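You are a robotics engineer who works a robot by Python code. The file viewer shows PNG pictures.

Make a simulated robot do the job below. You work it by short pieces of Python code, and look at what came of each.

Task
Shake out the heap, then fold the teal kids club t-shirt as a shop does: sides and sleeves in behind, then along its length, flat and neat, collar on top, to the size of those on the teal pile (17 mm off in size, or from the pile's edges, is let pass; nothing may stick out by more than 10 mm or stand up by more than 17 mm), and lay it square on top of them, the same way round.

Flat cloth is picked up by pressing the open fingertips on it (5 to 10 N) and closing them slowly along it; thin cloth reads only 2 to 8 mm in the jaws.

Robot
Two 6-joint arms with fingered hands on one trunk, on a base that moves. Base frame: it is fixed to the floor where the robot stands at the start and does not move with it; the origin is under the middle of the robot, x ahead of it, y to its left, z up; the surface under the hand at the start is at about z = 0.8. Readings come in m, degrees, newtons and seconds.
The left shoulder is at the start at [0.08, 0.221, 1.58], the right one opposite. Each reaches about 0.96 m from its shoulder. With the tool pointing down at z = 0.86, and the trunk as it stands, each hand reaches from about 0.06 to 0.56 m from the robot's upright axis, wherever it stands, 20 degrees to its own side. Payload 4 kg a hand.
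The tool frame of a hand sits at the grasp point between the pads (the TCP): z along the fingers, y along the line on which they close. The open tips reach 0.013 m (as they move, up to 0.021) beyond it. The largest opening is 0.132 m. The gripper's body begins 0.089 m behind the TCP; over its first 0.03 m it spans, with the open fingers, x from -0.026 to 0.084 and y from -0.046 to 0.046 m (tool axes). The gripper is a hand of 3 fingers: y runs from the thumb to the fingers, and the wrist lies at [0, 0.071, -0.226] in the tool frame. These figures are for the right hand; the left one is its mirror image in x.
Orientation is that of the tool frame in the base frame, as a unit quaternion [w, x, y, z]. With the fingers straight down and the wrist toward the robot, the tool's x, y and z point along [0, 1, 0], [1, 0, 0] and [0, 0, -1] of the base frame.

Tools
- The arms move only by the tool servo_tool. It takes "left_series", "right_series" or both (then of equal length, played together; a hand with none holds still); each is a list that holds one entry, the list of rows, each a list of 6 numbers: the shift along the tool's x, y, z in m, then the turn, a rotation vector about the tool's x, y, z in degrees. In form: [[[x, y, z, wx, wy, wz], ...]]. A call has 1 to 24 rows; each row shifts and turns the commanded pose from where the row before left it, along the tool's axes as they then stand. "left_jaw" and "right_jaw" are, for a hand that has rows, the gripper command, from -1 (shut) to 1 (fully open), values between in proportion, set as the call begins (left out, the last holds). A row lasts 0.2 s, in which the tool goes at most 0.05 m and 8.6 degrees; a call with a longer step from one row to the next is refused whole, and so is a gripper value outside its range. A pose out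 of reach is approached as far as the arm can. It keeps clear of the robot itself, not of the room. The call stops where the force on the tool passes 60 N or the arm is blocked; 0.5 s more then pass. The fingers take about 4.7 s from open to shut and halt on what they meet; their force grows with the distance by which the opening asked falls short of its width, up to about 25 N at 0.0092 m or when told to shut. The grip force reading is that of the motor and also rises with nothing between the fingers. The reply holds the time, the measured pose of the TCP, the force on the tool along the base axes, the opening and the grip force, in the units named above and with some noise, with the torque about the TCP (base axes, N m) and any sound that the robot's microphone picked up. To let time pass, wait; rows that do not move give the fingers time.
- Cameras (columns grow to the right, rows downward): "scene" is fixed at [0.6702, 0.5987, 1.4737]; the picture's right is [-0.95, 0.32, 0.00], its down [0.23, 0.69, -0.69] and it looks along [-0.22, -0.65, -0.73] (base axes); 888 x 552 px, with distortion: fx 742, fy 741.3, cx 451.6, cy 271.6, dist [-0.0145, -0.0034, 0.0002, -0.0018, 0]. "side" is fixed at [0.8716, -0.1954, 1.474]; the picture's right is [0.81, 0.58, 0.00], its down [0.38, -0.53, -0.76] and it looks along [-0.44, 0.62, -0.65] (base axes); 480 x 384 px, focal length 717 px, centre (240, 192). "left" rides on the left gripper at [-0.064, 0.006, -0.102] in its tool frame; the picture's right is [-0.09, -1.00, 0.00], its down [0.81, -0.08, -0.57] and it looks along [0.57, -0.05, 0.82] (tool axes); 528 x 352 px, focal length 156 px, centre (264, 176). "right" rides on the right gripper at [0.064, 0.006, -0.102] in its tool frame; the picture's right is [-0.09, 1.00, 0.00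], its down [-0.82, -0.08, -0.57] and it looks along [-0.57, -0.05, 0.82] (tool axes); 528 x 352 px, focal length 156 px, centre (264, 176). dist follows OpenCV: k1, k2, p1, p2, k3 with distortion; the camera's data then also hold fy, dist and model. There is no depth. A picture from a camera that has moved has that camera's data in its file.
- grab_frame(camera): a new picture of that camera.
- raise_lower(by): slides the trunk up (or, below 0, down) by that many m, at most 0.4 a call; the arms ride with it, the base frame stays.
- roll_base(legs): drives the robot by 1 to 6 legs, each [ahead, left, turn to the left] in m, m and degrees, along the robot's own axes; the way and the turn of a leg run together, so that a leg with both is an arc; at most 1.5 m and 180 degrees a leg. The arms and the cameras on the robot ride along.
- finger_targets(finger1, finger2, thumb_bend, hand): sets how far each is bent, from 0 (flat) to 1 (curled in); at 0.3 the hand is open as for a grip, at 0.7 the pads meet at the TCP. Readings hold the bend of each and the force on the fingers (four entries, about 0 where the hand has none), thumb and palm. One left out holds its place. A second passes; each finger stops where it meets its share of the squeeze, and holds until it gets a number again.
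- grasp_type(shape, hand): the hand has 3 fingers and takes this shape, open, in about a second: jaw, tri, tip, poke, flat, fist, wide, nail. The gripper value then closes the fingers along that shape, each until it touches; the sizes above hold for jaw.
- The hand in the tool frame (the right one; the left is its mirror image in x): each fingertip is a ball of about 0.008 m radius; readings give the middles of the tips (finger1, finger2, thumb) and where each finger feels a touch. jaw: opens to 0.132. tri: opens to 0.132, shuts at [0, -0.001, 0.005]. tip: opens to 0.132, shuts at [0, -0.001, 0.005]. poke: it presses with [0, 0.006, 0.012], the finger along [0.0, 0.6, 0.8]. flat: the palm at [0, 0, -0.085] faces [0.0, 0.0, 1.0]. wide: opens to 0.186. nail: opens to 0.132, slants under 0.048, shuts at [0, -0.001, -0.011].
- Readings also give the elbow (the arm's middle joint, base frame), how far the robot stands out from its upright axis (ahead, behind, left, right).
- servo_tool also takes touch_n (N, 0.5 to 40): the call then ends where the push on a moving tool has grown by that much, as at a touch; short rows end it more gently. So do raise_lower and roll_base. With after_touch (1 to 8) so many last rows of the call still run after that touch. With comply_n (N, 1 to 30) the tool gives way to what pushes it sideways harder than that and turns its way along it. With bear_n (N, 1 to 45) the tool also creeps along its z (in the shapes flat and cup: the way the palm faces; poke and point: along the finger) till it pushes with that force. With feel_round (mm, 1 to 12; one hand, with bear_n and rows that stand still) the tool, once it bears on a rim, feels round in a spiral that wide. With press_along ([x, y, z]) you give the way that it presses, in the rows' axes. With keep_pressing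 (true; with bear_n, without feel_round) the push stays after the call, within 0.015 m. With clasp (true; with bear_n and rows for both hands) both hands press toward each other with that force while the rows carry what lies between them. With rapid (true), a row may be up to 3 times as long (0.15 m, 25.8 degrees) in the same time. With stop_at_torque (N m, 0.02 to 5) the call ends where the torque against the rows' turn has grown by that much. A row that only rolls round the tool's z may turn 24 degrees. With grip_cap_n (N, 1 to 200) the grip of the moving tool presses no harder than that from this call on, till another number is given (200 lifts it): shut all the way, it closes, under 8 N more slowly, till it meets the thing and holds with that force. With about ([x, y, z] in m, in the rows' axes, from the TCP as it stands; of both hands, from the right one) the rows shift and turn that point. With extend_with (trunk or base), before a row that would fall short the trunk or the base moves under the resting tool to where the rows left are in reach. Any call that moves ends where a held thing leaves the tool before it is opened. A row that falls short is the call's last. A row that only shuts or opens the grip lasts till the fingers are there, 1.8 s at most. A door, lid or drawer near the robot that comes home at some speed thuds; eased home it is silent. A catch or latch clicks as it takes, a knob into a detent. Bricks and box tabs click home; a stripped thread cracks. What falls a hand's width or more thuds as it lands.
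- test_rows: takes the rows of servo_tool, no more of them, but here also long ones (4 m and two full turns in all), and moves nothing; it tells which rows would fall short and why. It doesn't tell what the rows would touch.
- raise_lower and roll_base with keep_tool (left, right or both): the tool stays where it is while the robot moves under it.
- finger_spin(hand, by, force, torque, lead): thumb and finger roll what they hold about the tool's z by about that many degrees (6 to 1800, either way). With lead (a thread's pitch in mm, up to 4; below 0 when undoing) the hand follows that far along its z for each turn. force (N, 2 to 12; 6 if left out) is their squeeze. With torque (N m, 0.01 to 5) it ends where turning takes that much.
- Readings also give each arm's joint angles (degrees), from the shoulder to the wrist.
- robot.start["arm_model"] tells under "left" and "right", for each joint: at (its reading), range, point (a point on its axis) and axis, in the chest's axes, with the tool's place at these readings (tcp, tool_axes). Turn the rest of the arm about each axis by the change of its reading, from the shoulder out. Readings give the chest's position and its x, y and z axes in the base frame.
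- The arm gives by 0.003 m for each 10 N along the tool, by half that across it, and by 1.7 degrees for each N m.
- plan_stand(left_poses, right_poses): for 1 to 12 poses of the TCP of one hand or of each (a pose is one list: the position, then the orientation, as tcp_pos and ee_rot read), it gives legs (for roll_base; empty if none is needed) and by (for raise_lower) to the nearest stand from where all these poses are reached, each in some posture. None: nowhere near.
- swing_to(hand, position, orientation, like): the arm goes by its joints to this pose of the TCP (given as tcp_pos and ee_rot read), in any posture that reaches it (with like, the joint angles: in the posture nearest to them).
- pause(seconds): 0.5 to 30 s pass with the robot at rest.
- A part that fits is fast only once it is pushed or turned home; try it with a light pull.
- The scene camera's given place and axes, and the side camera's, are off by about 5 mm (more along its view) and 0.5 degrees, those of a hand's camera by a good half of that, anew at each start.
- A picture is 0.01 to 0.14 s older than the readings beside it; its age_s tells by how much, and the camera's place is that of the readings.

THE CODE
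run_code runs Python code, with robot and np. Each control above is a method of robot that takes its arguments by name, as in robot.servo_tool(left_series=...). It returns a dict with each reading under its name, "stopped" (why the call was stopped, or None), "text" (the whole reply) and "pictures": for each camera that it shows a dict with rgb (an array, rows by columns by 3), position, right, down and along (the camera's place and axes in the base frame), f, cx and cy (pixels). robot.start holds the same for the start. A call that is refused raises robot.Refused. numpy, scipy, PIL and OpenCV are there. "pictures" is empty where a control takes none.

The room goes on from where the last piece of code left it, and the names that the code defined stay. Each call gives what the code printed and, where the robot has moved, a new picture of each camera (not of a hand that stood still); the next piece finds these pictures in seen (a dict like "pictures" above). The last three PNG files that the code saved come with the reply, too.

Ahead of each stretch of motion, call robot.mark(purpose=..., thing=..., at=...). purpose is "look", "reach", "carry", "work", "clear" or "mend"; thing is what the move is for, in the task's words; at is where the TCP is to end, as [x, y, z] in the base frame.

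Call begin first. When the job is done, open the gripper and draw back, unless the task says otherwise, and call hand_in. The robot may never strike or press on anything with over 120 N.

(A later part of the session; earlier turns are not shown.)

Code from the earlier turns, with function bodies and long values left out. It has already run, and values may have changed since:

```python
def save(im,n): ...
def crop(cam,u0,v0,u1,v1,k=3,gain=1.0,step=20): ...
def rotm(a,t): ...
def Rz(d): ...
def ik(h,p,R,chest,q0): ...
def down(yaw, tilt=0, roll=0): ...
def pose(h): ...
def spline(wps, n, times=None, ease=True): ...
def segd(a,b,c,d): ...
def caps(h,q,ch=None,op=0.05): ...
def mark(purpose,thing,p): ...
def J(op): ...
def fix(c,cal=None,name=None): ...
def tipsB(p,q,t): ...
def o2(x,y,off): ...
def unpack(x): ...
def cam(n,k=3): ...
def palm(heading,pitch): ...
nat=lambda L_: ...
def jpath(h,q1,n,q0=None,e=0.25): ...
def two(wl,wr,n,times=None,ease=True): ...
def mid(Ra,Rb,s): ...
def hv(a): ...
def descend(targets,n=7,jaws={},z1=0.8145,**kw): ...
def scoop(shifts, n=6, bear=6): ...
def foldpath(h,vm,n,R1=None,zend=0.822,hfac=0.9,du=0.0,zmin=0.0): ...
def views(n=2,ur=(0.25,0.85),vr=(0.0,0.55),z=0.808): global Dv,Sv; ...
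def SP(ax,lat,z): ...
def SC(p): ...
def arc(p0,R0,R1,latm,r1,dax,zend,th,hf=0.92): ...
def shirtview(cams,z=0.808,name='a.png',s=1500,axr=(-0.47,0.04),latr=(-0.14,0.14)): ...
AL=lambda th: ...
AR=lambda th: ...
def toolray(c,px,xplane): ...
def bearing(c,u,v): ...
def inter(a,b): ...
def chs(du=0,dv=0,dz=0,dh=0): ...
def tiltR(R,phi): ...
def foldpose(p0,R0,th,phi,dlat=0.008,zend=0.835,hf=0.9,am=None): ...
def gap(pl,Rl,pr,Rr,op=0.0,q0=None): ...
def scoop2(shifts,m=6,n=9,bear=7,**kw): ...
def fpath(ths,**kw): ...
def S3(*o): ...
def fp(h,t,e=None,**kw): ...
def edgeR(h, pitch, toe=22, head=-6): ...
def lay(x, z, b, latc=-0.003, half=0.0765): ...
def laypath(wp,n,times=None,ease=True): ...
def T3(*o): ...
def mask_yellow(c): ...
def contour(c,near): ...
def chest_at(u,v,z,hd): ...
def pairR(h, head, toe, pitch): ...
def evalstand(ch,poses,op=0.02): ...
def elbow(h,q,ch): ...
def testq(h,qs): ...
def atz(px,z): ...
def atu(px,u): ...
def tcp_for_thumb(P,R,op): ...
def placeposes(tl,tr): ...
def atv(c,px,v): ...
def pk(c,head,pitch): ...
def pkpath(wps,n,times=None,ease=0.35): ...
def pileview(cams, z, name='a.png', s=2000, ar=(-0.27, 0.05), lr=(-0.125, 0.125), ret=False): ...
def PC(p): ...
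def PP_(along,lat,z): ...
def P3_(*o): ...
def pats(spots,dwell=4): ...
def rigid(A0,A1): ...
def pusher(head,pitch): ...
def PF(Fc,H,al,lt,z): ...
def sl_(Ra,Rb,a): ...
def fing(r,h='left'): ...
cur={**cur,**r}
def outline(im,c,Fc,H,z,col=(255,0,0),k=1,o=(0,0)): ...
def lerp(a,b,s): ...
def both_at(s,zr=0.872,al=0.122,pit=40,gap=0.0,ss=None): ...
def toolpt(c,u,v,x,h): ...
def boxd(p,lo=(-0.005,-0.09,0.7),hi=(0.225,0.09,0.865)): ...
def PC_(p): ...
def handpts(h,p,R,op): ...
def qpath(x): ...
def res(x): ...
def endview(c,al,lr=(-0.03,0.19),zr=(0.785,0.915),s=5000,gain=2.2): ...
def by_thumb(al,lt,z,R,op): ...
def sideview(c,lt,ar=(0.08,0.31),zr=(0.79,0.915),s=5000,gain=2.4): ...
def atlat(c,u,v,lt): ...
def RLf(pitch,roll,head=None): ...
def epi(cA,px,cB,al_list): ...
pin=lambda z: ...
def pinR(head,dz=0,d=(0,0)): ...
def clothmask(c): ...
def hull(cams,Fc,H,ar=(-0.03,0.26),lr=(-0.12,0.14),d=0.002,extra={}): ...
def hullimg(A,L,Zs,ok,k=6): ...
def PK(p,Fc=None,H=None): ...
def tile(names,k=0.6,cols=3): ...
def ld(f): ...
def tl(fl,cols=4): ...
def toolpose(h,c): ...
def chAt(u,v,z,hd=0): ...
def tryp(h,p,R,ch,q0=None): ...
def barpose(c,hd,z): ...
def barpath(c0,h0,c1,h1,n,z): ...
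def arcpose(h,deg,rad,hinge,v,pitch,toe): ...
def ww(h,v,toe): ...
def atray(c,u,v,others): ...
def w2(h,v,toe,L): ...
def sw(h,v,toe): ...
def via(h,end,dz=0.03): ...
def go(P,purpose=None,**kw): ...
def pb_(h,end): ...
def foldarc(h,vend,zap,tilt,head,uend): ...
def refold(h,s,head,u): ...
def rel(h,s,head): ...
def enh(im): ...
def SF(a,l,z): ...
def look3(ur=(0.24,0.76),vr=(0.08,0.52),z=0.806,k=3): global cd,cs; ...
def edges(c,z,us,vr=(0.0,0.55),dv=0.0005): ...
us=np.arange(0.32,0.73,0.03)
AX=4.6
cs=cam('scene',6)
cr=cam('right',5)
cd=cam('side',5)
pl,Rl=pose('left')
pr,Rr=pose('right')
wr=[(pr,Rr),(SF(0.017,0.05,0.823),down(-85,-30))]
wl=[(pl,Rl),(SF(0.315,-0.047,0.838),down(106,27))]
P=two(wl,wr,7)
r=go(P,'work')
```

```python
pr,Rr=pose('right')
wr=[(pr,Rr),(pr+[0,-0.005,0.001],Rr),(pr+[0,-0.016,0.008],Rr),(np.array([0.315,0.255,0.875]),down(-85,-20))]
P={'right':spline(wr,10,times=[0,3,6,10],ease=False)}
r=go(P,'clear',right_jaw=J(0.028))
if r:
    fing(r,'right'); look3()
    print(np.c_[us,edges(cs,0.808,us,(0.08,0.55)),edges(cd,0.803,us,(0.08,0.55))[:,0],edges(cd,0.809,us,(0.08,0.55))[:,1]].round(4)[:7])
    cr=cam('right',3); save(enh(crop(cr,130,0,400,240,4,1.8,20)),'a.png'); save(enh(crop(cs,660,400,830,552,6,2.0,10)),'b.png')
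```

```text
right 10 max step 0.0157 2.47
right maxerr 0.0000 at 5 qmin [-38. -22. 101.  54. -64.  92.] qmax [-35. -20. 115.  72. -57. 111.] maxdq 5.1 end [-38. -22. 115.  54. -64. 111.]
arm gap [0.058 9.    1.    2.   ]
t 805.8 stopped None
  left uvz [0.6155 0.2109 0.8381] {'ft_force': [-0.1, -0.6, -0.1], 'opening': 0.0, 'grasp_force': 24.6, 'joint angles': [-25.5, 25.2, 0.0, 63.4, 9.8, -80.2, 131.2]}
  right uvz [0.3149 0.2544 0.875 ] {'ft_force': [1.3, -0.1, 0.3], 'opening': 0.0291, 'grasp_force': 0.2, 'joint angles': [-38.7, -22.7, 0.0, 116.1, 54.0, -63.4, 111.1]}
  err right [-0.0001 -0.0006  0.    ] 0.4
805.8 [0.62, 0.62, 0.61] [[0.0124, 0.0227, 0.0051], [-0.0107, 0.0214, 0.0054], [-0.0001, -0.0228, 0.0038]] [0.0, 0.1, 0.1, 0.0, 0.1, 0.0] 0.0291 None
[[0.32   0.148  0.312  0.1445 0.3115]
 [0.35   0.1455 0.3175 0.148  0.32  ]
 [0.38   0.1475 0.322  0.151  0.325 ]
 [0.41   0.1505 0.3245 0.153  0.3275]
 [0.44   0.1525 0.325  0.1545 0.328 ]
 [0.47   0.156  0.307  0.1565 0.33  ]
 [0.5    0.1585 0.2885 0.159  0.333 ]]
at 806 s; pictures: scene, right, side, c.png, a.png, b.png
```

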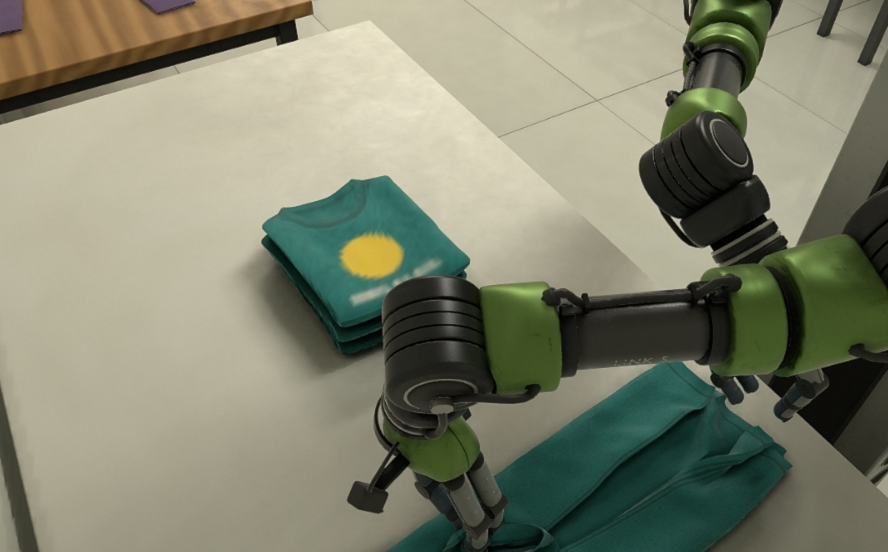

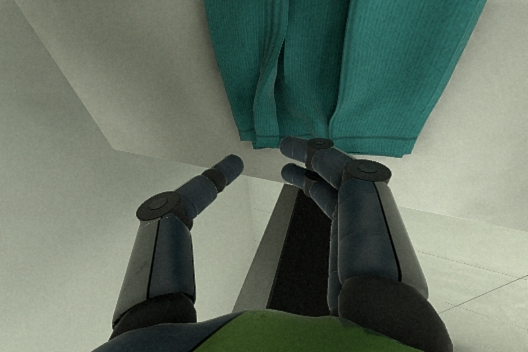

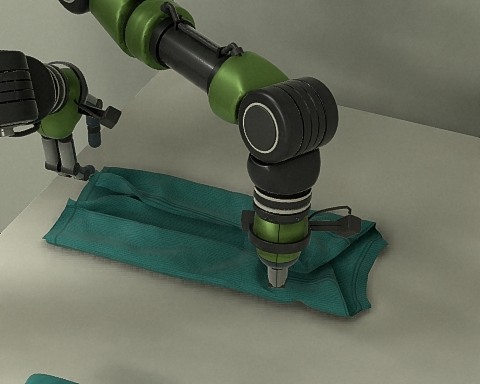

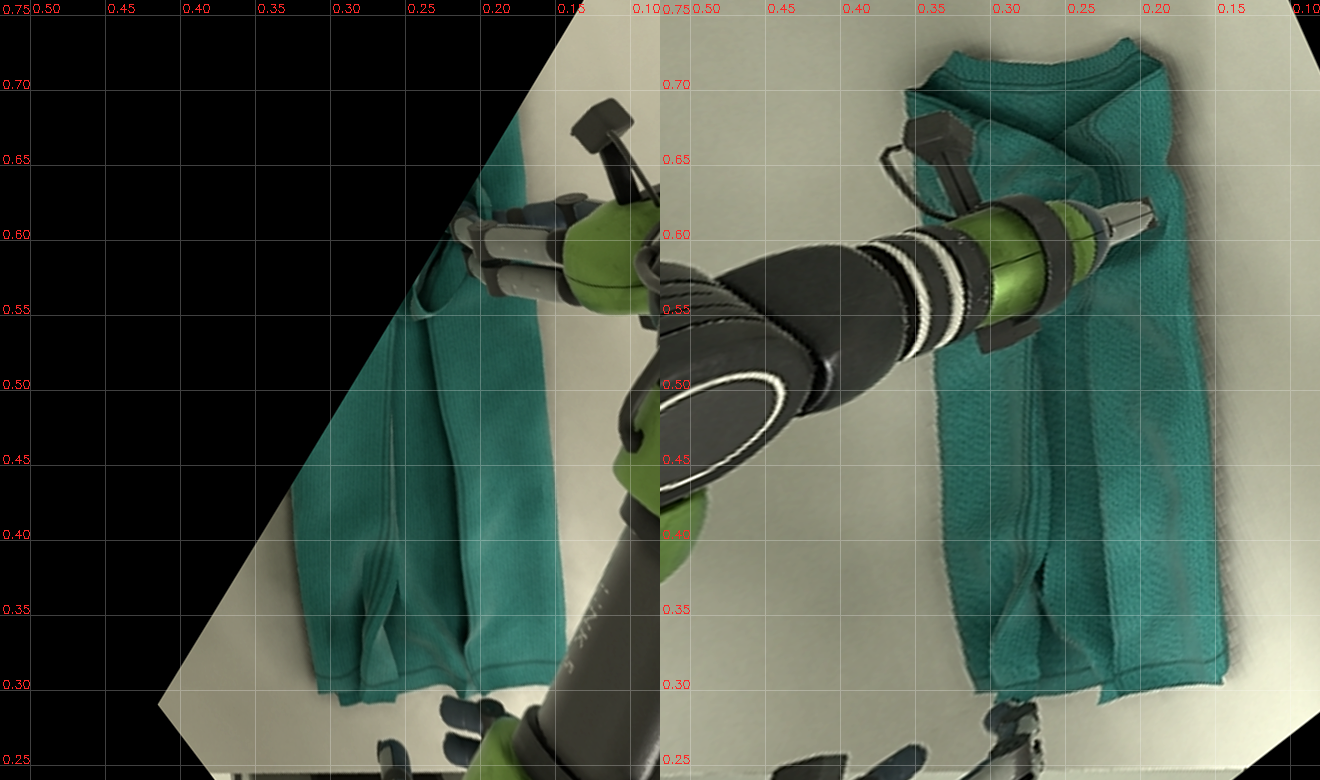

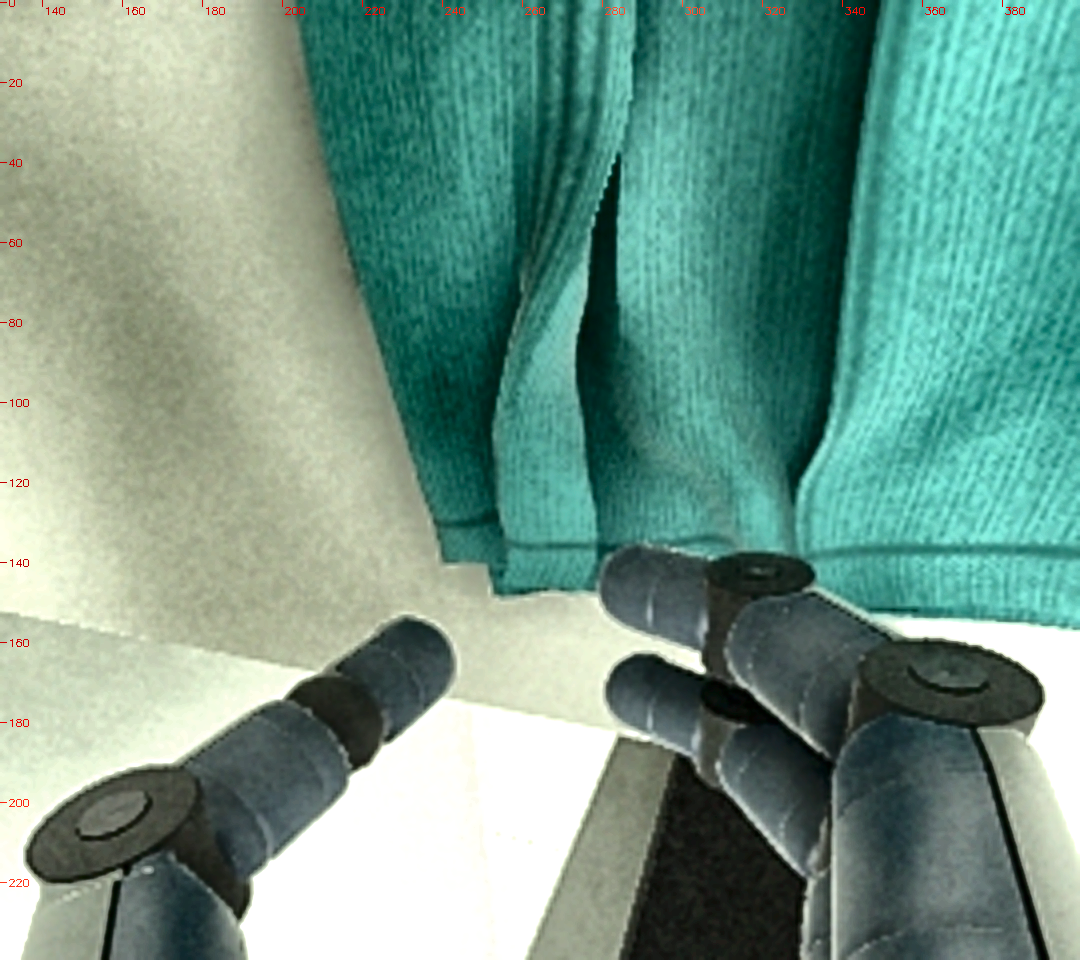

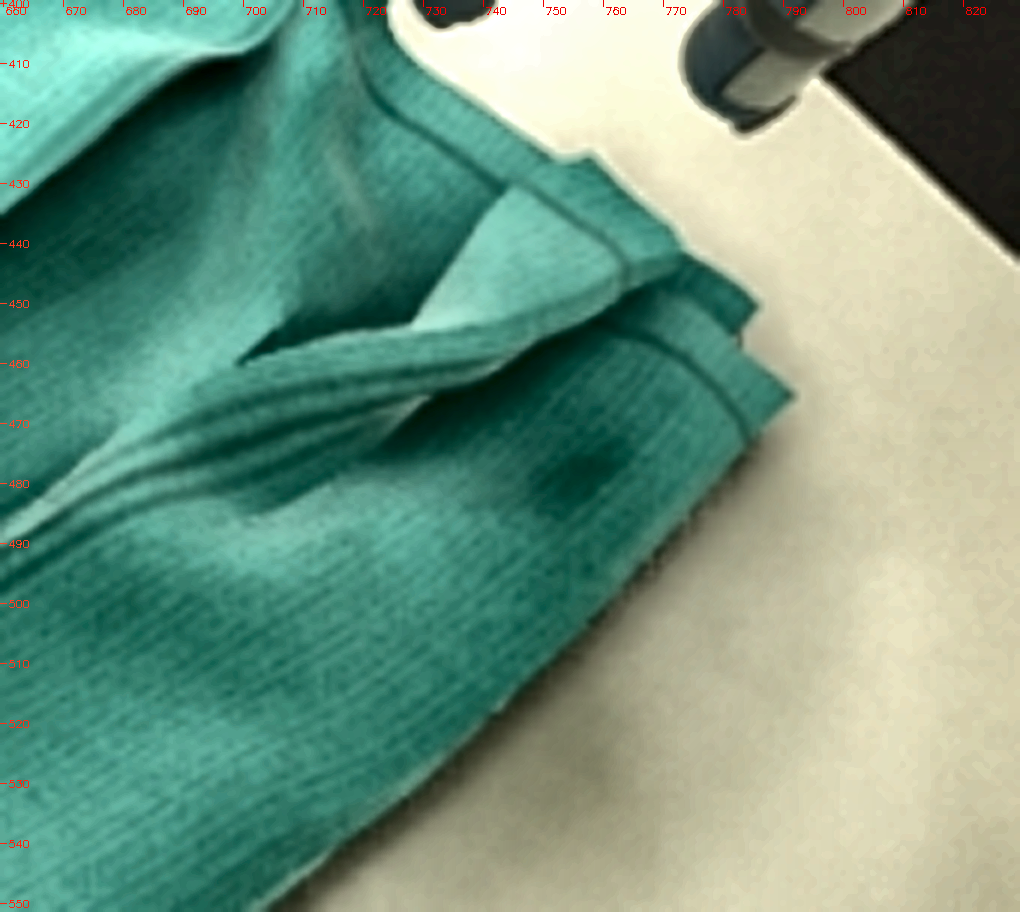

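```python
def HR(h,yaw,roll,pit):
    # yaw>0: fingers splay outward; roll>0: body leans outward; pit>0: body leans back toward the robot
    s=1 if h=='left' else -1
    return Rz(AX)@rotm([0,1,0],-np.radians(pit))@rotm([1,0,0],-s*np.radians(roll))@down(s*yaw,0)
print(HR('left',0,25,0)[:,2],HR('right',0,25,10)[:,2])
q0={'left':np.array([-10,0,100,30,-95,20.]),'right':np.array([-10,0,100,30,-95,20.])}
for cz in (1.36,1.44,1.52,1.58):
  for yaw,roll in [(0,27),(20,22),(35,15)]:
    out=[]
    for (u,z,pit) in [(0.31,0.815,10),(0.27,0.83,15),(0.46,0.98,20),(0.655,0.84,0),(0.655,0.84,-15)]:
        ch=chAt(0.07,0.215,cz); e=[];Q={}
        for h,s in (('left',1),('right',-1)):
            q,er=ik(h,np.array([u,0.229+(u-0.3)*0.08+s*0.06,z]),HR(h,yaw,roll,pit),ch,q0[h]); e.append(er); Q[h]=q
        c2=[caps(h,Q[h],ch,0.03) for h in ('left','right')]
        g=min(segd(a,b,c,d)-r-s for a,b,r in c2[0] for c,d,s in c2[1])
        out.append('e%.3f q6 %d/%d q4 %d g%.3f'%(max(e),Q['left'][4],Q['right'][4],Q['left'][2],g))
    print(cz,yaw,roll,' | '.join(out))
```

```text
[ 0.03389353 -0.42125696 -0.90630779] [ 0.12297823  0.43387856 -0.89253894]
1.36 0 27 e0.017 q6 -114/-114 q4 127 g0.046 | e0.000 q6 -110/-114 q4 134 g0.055 | e0.076 q6 -114/-114 q4 140 g0.033 | e0.040 q6 -111/-114 q4 2 g0.056 | e0.012 q6 -114/-114 q4 2 g0.056
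1.36 20 22 e0.005 q6 -114/-114 q4 127 g0.043 | e0.000 q6 -105/-109 q4 134 g0.045 | e0.062 q6 -114/-114 q4 140 g0.026 | e0.048 q6 -114/-114 q4 65 g0.034 | e0.008 q6 -114/-114 q4 2 g0.047
1.36 35 15 e0.000 q6 -107/-109 q4 128 g0.035 | e0.000 q6 -96/-100 q4 135 g0.035 | e0.045 q6 -114/-114 q4 140 g0.026 | e0.028 q6 -114/-114 q4 68 g0.026 | e0.013 q6 -111/-114 q4 2 g0.036
1.44 0 27 e0.000 q6 -109/-110 q4 113 g0.055 | e0.000 q6 -100/-103 q4 120 g0.055 | e0.047 q6 -114/-114 q4 129 g0.039 | e0.001 q6 -114/-105 q4 39 g0.055 | e0.035 q6 -111/-109 q4 12 g0.058
1.44 20 22 e0.000 q6 -105/-107 q4 113 g0.045 | e0.000 q6 -96/-99 q4 120 g0.045 | e0.034 q6 -114/-114 q4 129 g0.031 | e0.000 q6 -113/-107 q4 42 g0.045 | e0.032 q6 -109/-107 q4 12 g0.050
1.44 35 15 e0.000 q6 -98/-100 q4 114 g0.035 | e0.000 q6 -87/-90 q4 121 g0.035 | e0.017 q6 -114/-114 q4 129 g0.029 | e0.000 q6 -110/-105 q4 48 g0.035 | e0.026 q6 -105/-103 q4 12 g0.041
1.52 0 27 e0.000 q6 -98/-99 q4 96 g0.055 | e0.000 q6 -89/-92 q4 104 g0.055 | e0.016 q6 -114/-114 q4 116 g0.049 | e0.031 q6 -93/-91 q4 12 g0.055 | e0.066 q6 -100/-98 q4 12 g0.056
1.52 20 22 e0.000 q6 -95/-97 q4 97 g0.045 | e0.000 q6 -86/-89 q4 104 g0.045 | e0.005 q6 -114/-114 q4 115 g0.042 | e0.029 q6 -92/-90 q4 12 g0.046 | e0.064 q6 -98/-96 q4 12 g0.050
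1.52 35 15 e0.000 q6 -88/-90 q4 98 g0.035 | e0.000 q6 -78/-81 q4 105 g0.035 | e0.000 q6 -110/-110 q4 117 g0.035 | e0.022 q6 -89/-87 q4 12 g0.039 | e0.057 q6 -95/-92 q4 12 g0.044
1.58 0 27 e0.000 q6 -89/-90 q4 82 g0.055 | e0.000 q6 -82/-84 q4 91 g0.055 | e0.000 q6 -111/-111 q4 105 g0.055 | e0.059 q6 -83/-81 q4 12 g0.052 | e0.093 q6 -91/-89 q4 12 g0.053
1.58 20 22 e0.000 q6 -87/-89 q4 82 g0.045 | e0.000 q6 -79/-82 q4 91 g0.045 | e0.000 q6 -108/-108 q4 105 g0.045 | e0.057 q6 -83/-81 q4 12 g0.044 | e0.090 q6 -90/-88 q4 12 g0.048
1.58 35 15 e0.000 q6 -81/-82 q4 84 g0.035 | e0.000 q6 -71/-74 q4 92 g0.035 | e0.000 q6 -102/-102 q4 107 g0.035 | e0.051 q6 -80/-78 q4 12 g0.039 | e0.084 q6 -86/-84 q4 12 g0.045
at 806 s; pictures: none, as the robot has not moved
```

```python
pl,Rl=pose('left'); pr,Rr=pose('right')
RLh=HR('left',22,20,15); RRh=HR('right',22,20,15)
wl=[(pl,Rl),(pl+[0,-0.002,0.007],Rl),(pl+[0,-0.005,0.02],Rl),(np.array([0.59,0.225,0.895]),down(98,18)),(np.array([0.45,0.31,0.91]),HR('left',58,8,15)),(np.array([0.318,0.293,0.862]),RLh)]
wr=[(pr,Rr),(pr+[0,-0.02,0.005],down(-80,-20)),(pr+[0,-0.05,0.005],down(-68,-18)),(np.array([0.318,0.17,0.878]),HR('right',50,20,10)),(np.array([0.32,0.165,0.868]),HR('right',30,20,14)),(np.array([0.32,0.167,0.862]),RRh)]
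P=two(wl,wr,24,times=[0,3,5.5,9.5,16.5,24],ease=False)
r=go(P,'clear',left_jaw=J(0.022),right_jaw=J(0.022))
if r:
    fing(r,'left'); fing(r,'right'); look3()
    print(np.c_[us,edges(cs,0.808,us,(0.08,0.55)),edges(cd,0.803,us,(0.08,0.55))[:,0],edges(cd,0.809,us,(0.08,0.55))[:,1]].round(4))
```

```text
left 24 max step 0.0283 6.49
right 24 max step 0.0131 7.65
left maxerr 0.0000 at 19 qmin [ -26.  -32.   62.   10. -113.   26.] qmax [  0.  26. 125.  44. -80. 132.] maxdq 8.4 end [  -3.  -32.  123.   36. -111.   26.]
right maxerr 0.0000 at 17 qmin [ -37.  -26.  116.   39. -105.   40.] qmax [-22. -20. 120.  58. -67. 109.] maxdq 8.7 end [ -27.  -24.  119.   39. -105.   40.]
arm gap [ 0.044 23.     4.     4.   ]
t 812.1 stopped None
  left uvz [0.3178 0.2931 0.862 ] {'ft_force': [0.4, -0.8, 0.9], 'opening': 0.0227, 'grasp_force': 0.1, 'joint angles': [-3.5, -32.2, 0.0, 123.7, 35.7, -110.6, 26.6]}
  right uvz [0.3204 0.1674 0.8626] {'ft_force': [1.2, 0.7, 0.4], 'opening': 0.0226, 'grasp_force': 0.1, 'joint angles': [-27.1, -24.5, 0.0, 119.4, 39.0, -105.6, 39.7]}
  err left [-0.0002  0.0001  0.    ] 0.2
  err right [0.0004 0.0004 0.0006] 0.3
812.1 [0.63, 0.63, 0.63] [[-0.0121, 0.0198, 0.0053], [0.0109, 0.0183, 0.0044], [-0.0001, -0.0202, 0.0038]] [0.0, 0.0, 0.0, 0.1, 0.0, 0.0] 0.0227 None
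812.1 [0.64, 0.64, 0.64] [[0.0126, 0.0194, 0.0049], [-0.0114, 0.0188, 0.0037], [-0.0003, -0.0201, 0.0035]] [0.0, 0.0, 0.0, 0.0, 0.1, 0.1] 0.0226 None
[[0.32   0.143  0.312  0.1445 0.3115]
 [0.35   0.1455 0.318  0.148  0.3185]
 [0.38   0.147  0.322  0.151  0.326 ]
 [0.41   0.1505 0.3255 0.153  0.329 ]
 [0.44   0.1525 0.325  0.1545 0.3305]
 [0.47   0.156  0.307  0.1565 0.3315]
 [0.5    0.1585 0.2885 0.159  0.333 ]
 [0.53   0.16   0.2705 0.163  0.3345]
 [0.56   0.164  0.2525 0.168  0.3365]
 [0.59   0.167  0.234  0.17   0.3405]
 [0.62   0.1705 0.216  0.173  0.343 ]
 [0.65   0.173  0.198  0.1845 0.345 ]
 [0.68   0.176  0.18   0.1825 0.3495]
 [0.71      nan    nan 0.1855 0.336 ]]
at 812 s; pictures: scene, right, left, side, a.png, b.png, c.png
```

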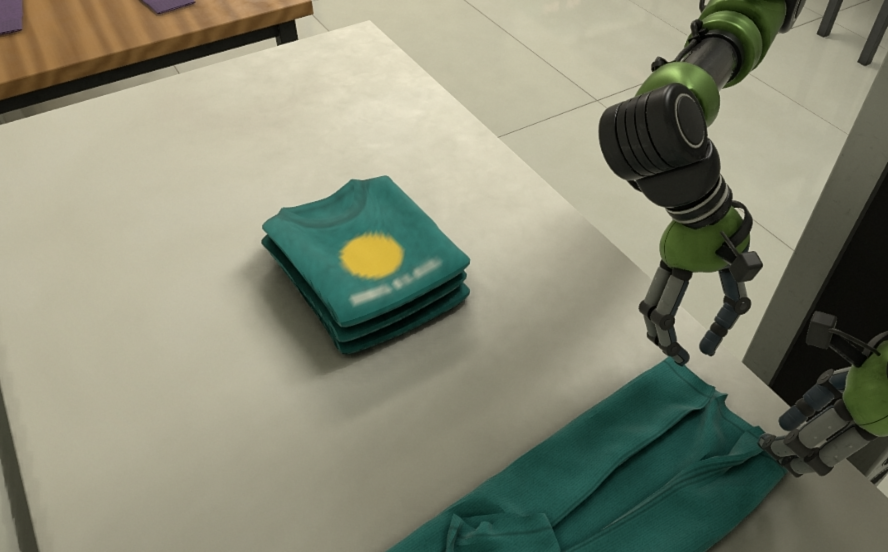

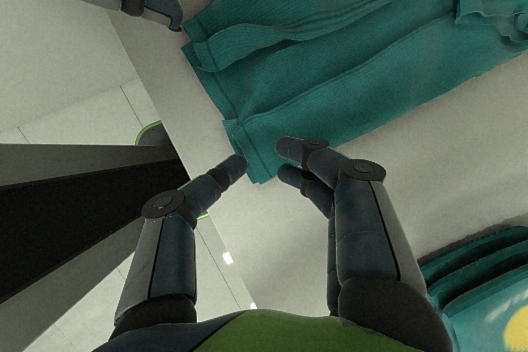

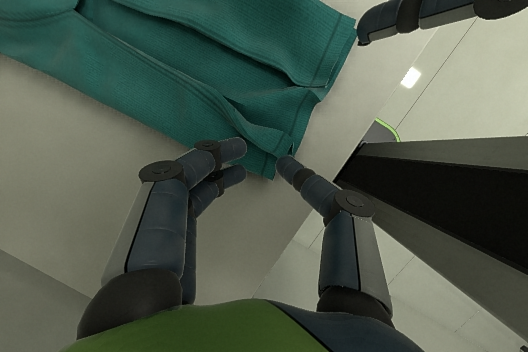

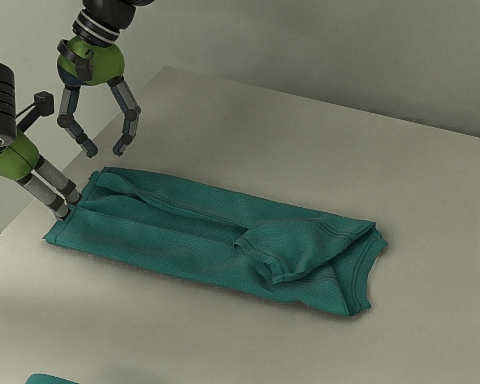

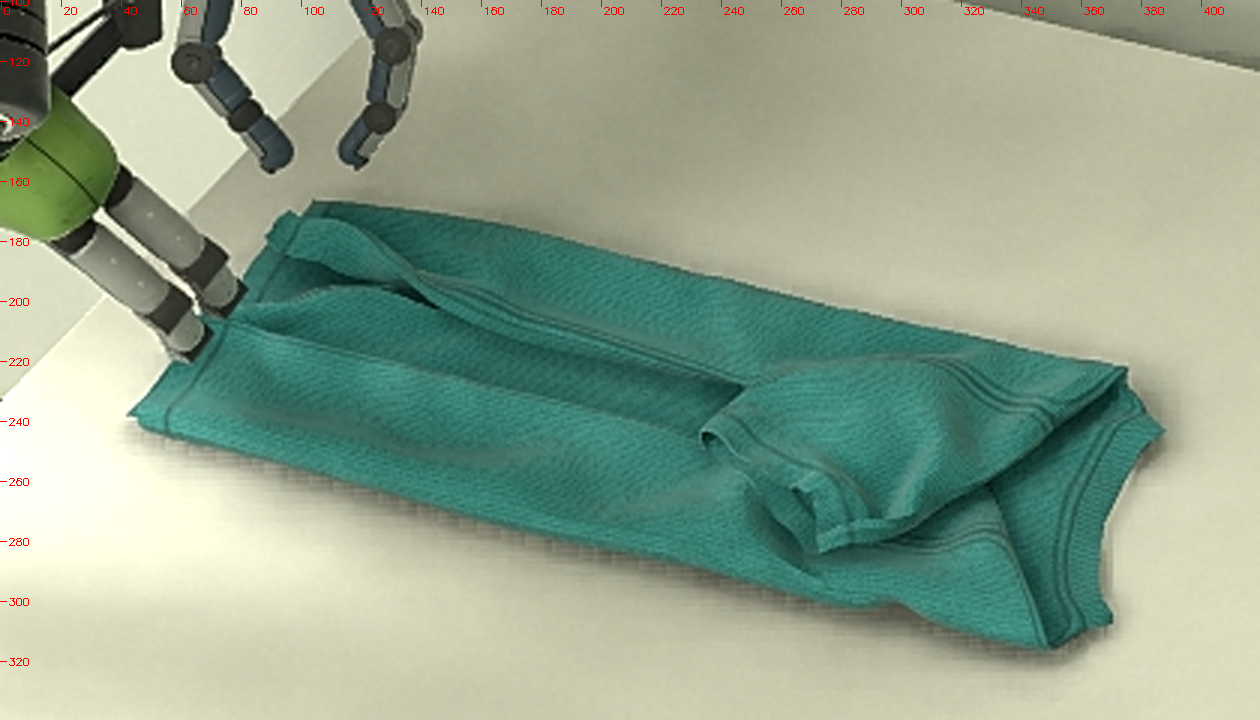

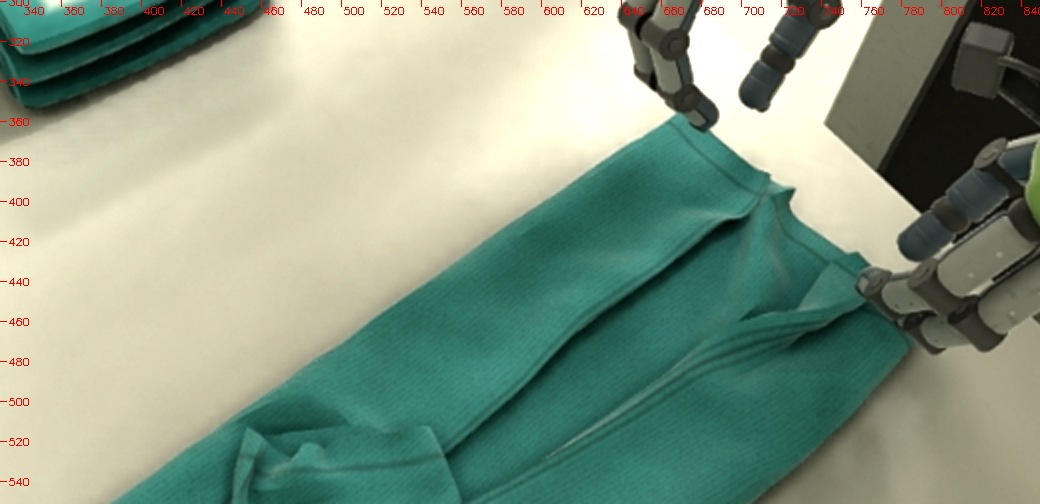

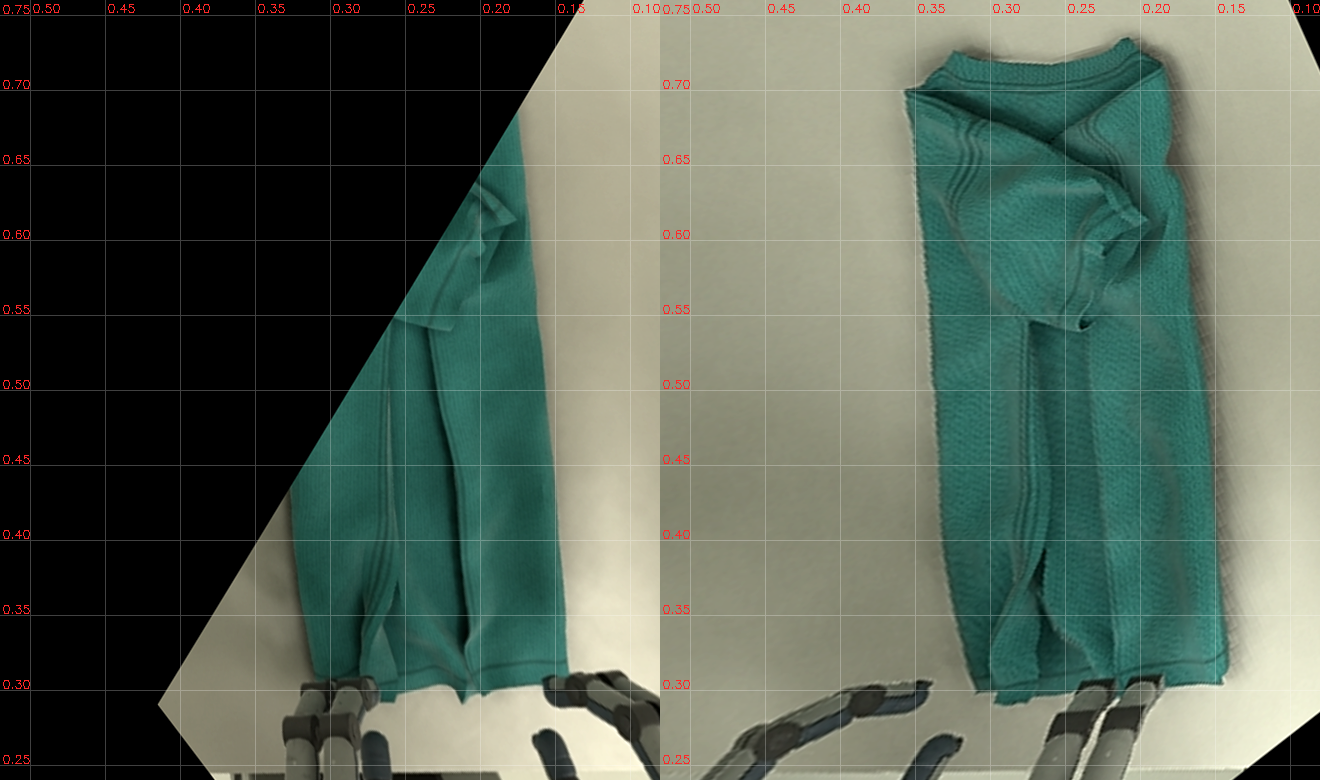

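```python
cl=cam('left',4); cr=cam('right',4)
save(np.hstack([enh(crop(cl,200,60,350,200,4,1.9,10)),enh(crop(cr,160,0,330,140,4,1.9,10))]),'a.png')
save(enh(crop(cr,180,90,330,200,6,1.9,10)),'b.png')
for h,R in (('left',RLh),('right',RRh)):
    print(h,[ (R@np.array(t)).round(4) for t in cur[h+'_fingertips']])
print('L corner',T3((cd,104,166.5),(cl,274,180)),'R corner',T3((cd,42,238),(cr,252,184),(cs,671,355)))
print('sleeve',T3((cd,233,244),(cs,544,513)),T3((cd,273,284),(cs,452,513)),T3((cd,264,262),(cs,481,522)))
```

```text
left [array([ 0.0234, -0.0035,  0.0024]), array([ 0.0138,  0.0156, -0.0063]), array([-0.0171, -0.0099, -0.0058])]
right [array([0.0222, 0.0076, 0.0029]), array([ 0.0163, -0.014 , -0.0058]), array([-0.0185,  0.0065, -0.0056])]
L corner (array([0.2983, 0.3078, 0.8065]), [0.5, 0.6]) R corner (array([0.3058, 0.1429, 0.8073]), [0.7, 1.6, 2.1])
sleeve (array([0.5456, 0.2252, 0.8207]), [0.3, 0.4]) (array([0.6187, 0.1815, 0.8216]), [0.1, 0.1]) (array([0.5995, 0.2048, 0.8281]), [1.9, 2.7])
at 812 s; pictures: a.png, b.png
```

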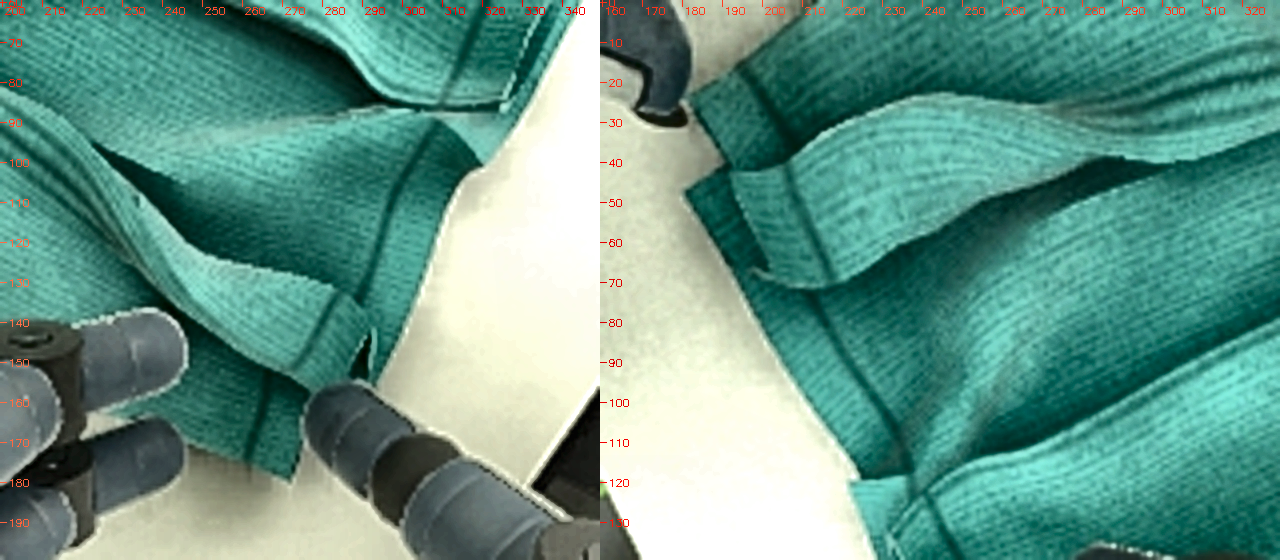

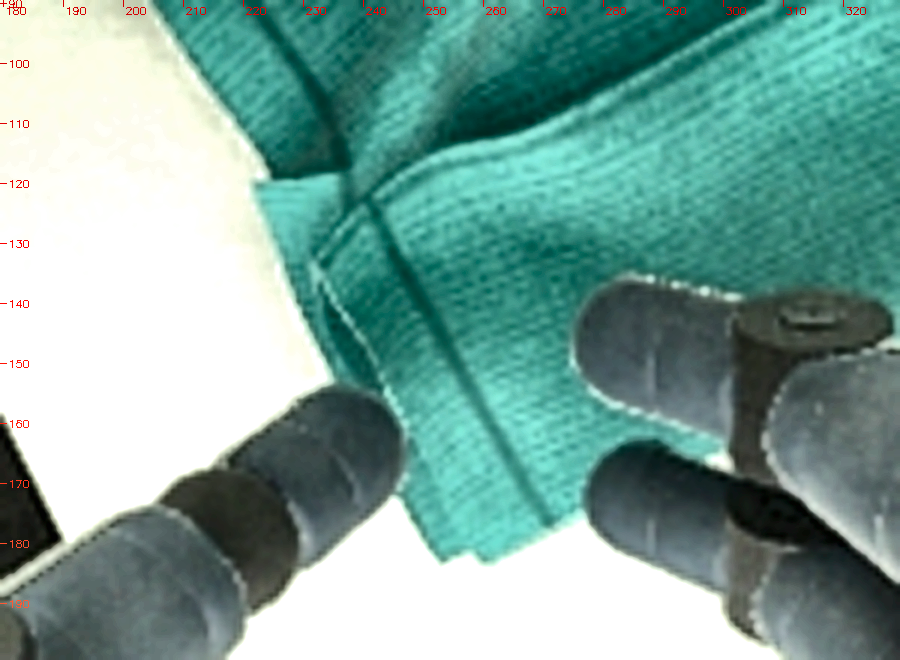

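```python
RLh=HR('left',20,19,17); RRh=HR('right',20,19,17)
mark('reach','teal kids club t-shirt',[0.3245,0.168,0.817])
r=descend({'left':((0.316,0.286),RLh),'right':((0.3235,0.167),RRh)},n=4,z1=0.8175)
cl=cam('left',2); cr=cam('right',2)
save(np.hstack([crop(cl,190,70,350,230,4,1.9,20),crop(cr,180,70,340,230,4,1.9,20)]),'a.png')
r=scoop2({'left':(-0.005,0,0),'right':(-0.005,0,0)},m=4,n=7,bear=6)
cl=cam('left',2); cr=cam('right',2)
save(np.hstack([crop(cl,190,70,350,230,4,1.9,20),crop(cr,180,70,340,230,4,1.9,20)]),'b.png')
```

```text
left 6 max step 0.0217 1.26
right 6 max step 0.0217 1.3
left maxerr 0.0000 at 4 qmin [  -8.  -32.  116.   33. -109.   24.] qmax [  -5.  -32.  123.   35. -101.   27.] maxdq 4.0 end [  -8.  -32.  116.   33. -101.   24.]
right maxerr 0.0000 at 0 qmin [ -29.  -24.  112.   35. -105.   34.] qmax [-27. -24. 119.  38. -99.  39.] maxdq 3.9 end [-29. -24. 112.  35. -99.  34.]
arm gap [0.031 3.    4.    4.   ]
t 813.9 stopped None
  left uvz [0.3159 0.2857 0.8181] {'ft_force': [-0.3, -1.4, 4.2], 'opening': 0.0227, 'grasp_force': 0.0, 'joint angles': [-8.7, -32.3, 0.0, 116.9, 33.0, -100.9, 24.5]}
  right uvz [0.3233 0.1672 0.8194] {'ft_force': [0.4, 0.1, 6.7], 'opening': 0.0221, 'grasp_force': 0.1, 'joint angles': [-29.0, -24.5, 0.0, 112.6, 35.4, -97.9, 34.7]}
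  err left [-0.0001 -0.0003  0.0006] 0.2
  err right [-0.0002  0.0002  0.0019] 0.4
left [0.0, 0.1, 0.0, 0.0, 0.9, 0.0] [None, None, [0.0044, -0.0213, 0.014]]
right [0.0, 0.0, 0.1, 0.0, 0.0, 0.0] None
t 816.1 stopped None
  left uvz [0.312  0.2849 0.8168] {'ft_force': [0.7, -0.3, 5.4], 'opening': 0.0, 'grasp_force': 24.9, 'joint angles': [-9.5, -33.0, 0.0, 117.1, 32.9, -99.9, 24.8]}
  right uvz [0.3199 0.1678 0.8187] {'ft_force': [2.2, 0.8, 6.2], 'opening': 0.0, 'grasp_force': 24.5, 'joint angles': [-29.9, -25.1, 0.0, 113.0, 35.2, -97.0, 35.0]}
left [[-0.0123, 0.0062, 0.0066], [0.0126, 0.0078, 0.004], [-0.0005, -0.0026, 0.0034]] [0.0, 0.0, 0.0, 0.1, 0.0, 0.0]
right [[0.0118, 0.0012, 0.0036], [-0.0125, 0.0091, 0.0037], [-0.0005, -0.0003, 0.0016]] [0.1, 0.0, 0.0, 0.1, 0.0, 0.0]
at 816 s; pictures: scene, right, left, side, a.png, b.png
```

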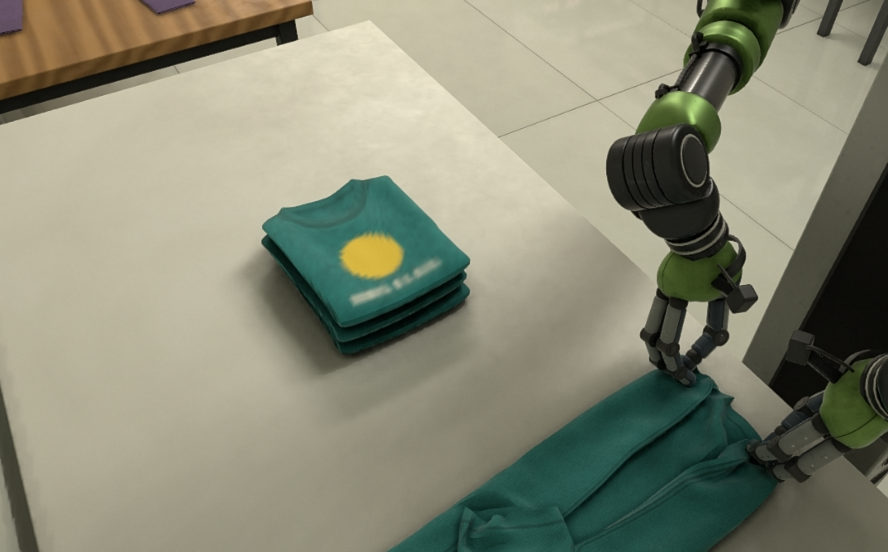

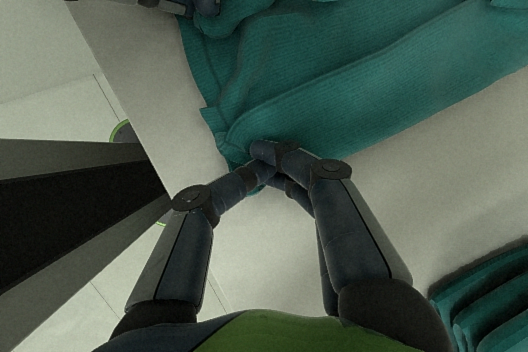

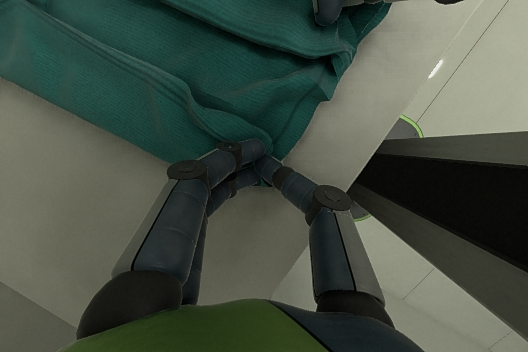

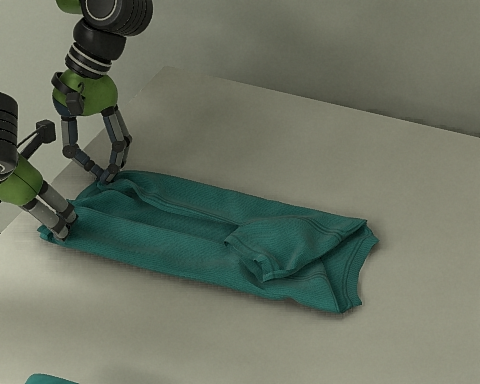

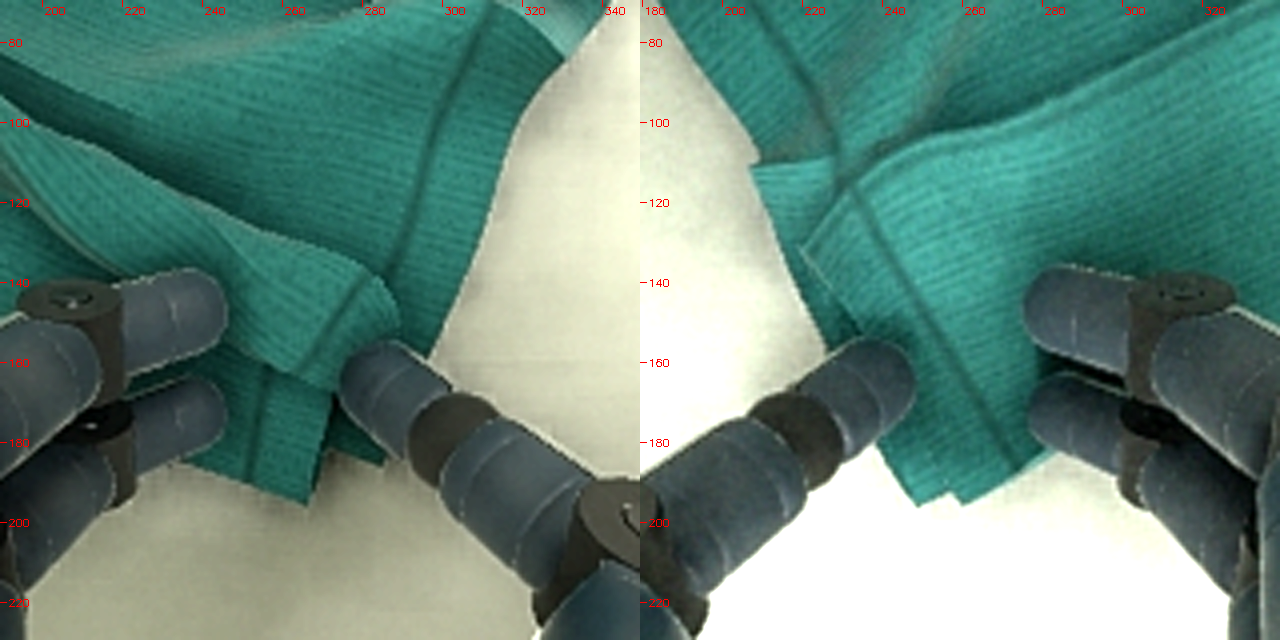

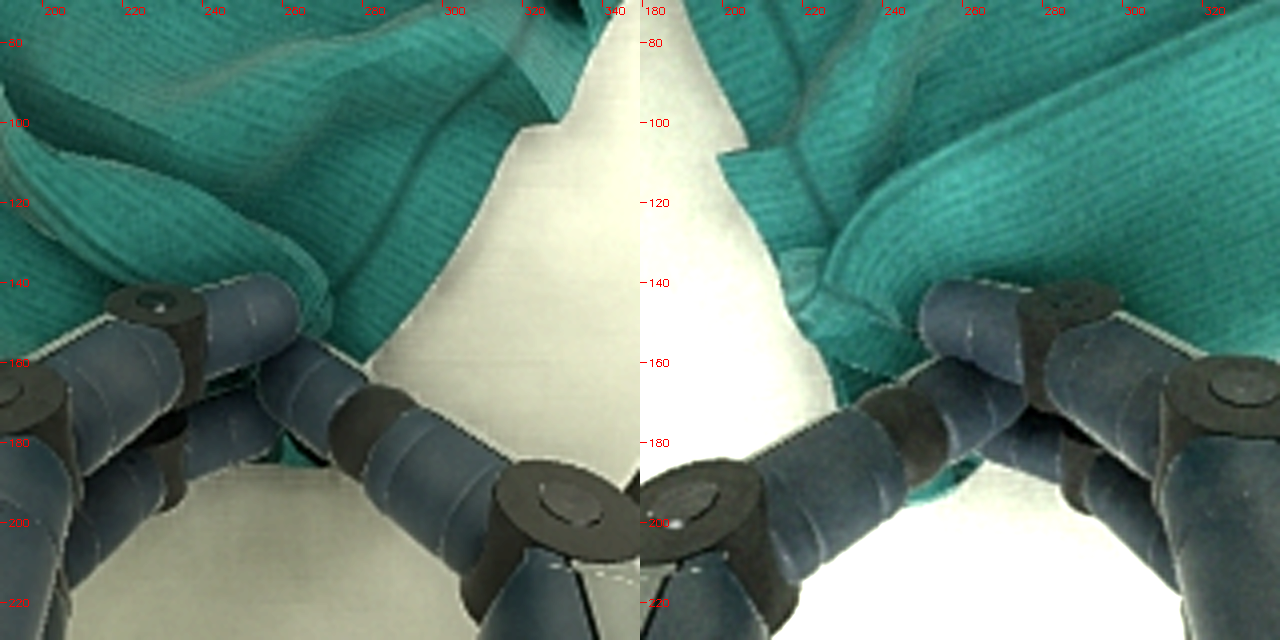

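```python
pl,Rl=pose('left'); pr,Rr=pose('right')
wl=[(pl,Rl),(pl+[0.008,0.004,0.05],HR('left',18,19,22))]
wr=[(pr,Rr),(pr+[0.008,-0.002,0.048],HR('right',18,19,22))]
P=two(wl,wr,6)
r=go(P,'work')
if r:
    fing(r,'left'); fing(r,'right')
    cl=cam('left',3); cr=cam('right',3); cs=cam('scene',3); cd=cam('side',3)
    save(np.hstack([crop(cl,170,0,400,240,3,1.9,20),crop(cr,130,0,360,240,3,1.9,20)]),'a.png')
    save(crop(cd,0,130,220,290,5,1.6,20),'b.png'); save(crop(cs,600,300,850,552,4,1.8,20),'c.png')
```

```text
left 6 max step 0.0109 1.24
right 6 max step 0.0105 1.18
left maxerr 0.0000 at 3 qmin [  -9.  -35.  118.   31. -103.   24.] qmax [  -9.  -33.  126.   33. -101.   25.] maxdq 2.1 end [  -9.  -35.  126.   31. -103.   24.]
right maxerr 0.0000 at 3 qmin [ -30.  -26.  114.   33. -101.   35.] qmax [-30. -25. 122.  35. -98.  35.] maxdq 2.0 end [ -30.  -26.  122.   33. -101.   35.]
arm gap [0.029 0.    4.    4.   ]
t 818.2 stopped None
  left uvz [0.32   0.2894 0.8652] {'ft_force': [-0.4, -0.4, 0.4], 'opening': 0.0, 'grasp_force': 25.5, 'joint angles': [-9.1, -35.5, 0.0, 126.4, 31.3, -102.7, 24.1]}
  right uvz [0.3274 0.1651 0.8648] {'ft_force': [1.3, 0.8, 0.1], 'opening': 0.0, 'grasp_force': 2.8, 'joint angles': [-30.3, -27.0, 0.0, 121.9, 32.8, -100.2, 35.2]}
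  err left [ 0.      0.0005 -0.0016] 0.5
  err right [-0.0005 -0.0006 -0.0019] 0.3
818.2 [0.7, 0.71, 0.71] [[-0.0123, 0.0062, 0.0066], [0.0115, 0.0079, 0.0036], [-0.0001, -0.0029, 0.0018]] [0.1, 0.1, 0.0, 0.0, 0.1, 0.0] 0.0 None
818.2 [0.72, 0.7, 0.73] [[0.0114, 0.0018, 0.0052], [-0.0119, 0.0074, 0.0038], [0.0003, -0.001, 0.0011]] [0.1, 0.0, 0.2, 0.0, 0.0, 0.1] 0.0 None
at 818 s; pictures: scene, right, left, side, a.png, b.png, c.png
```

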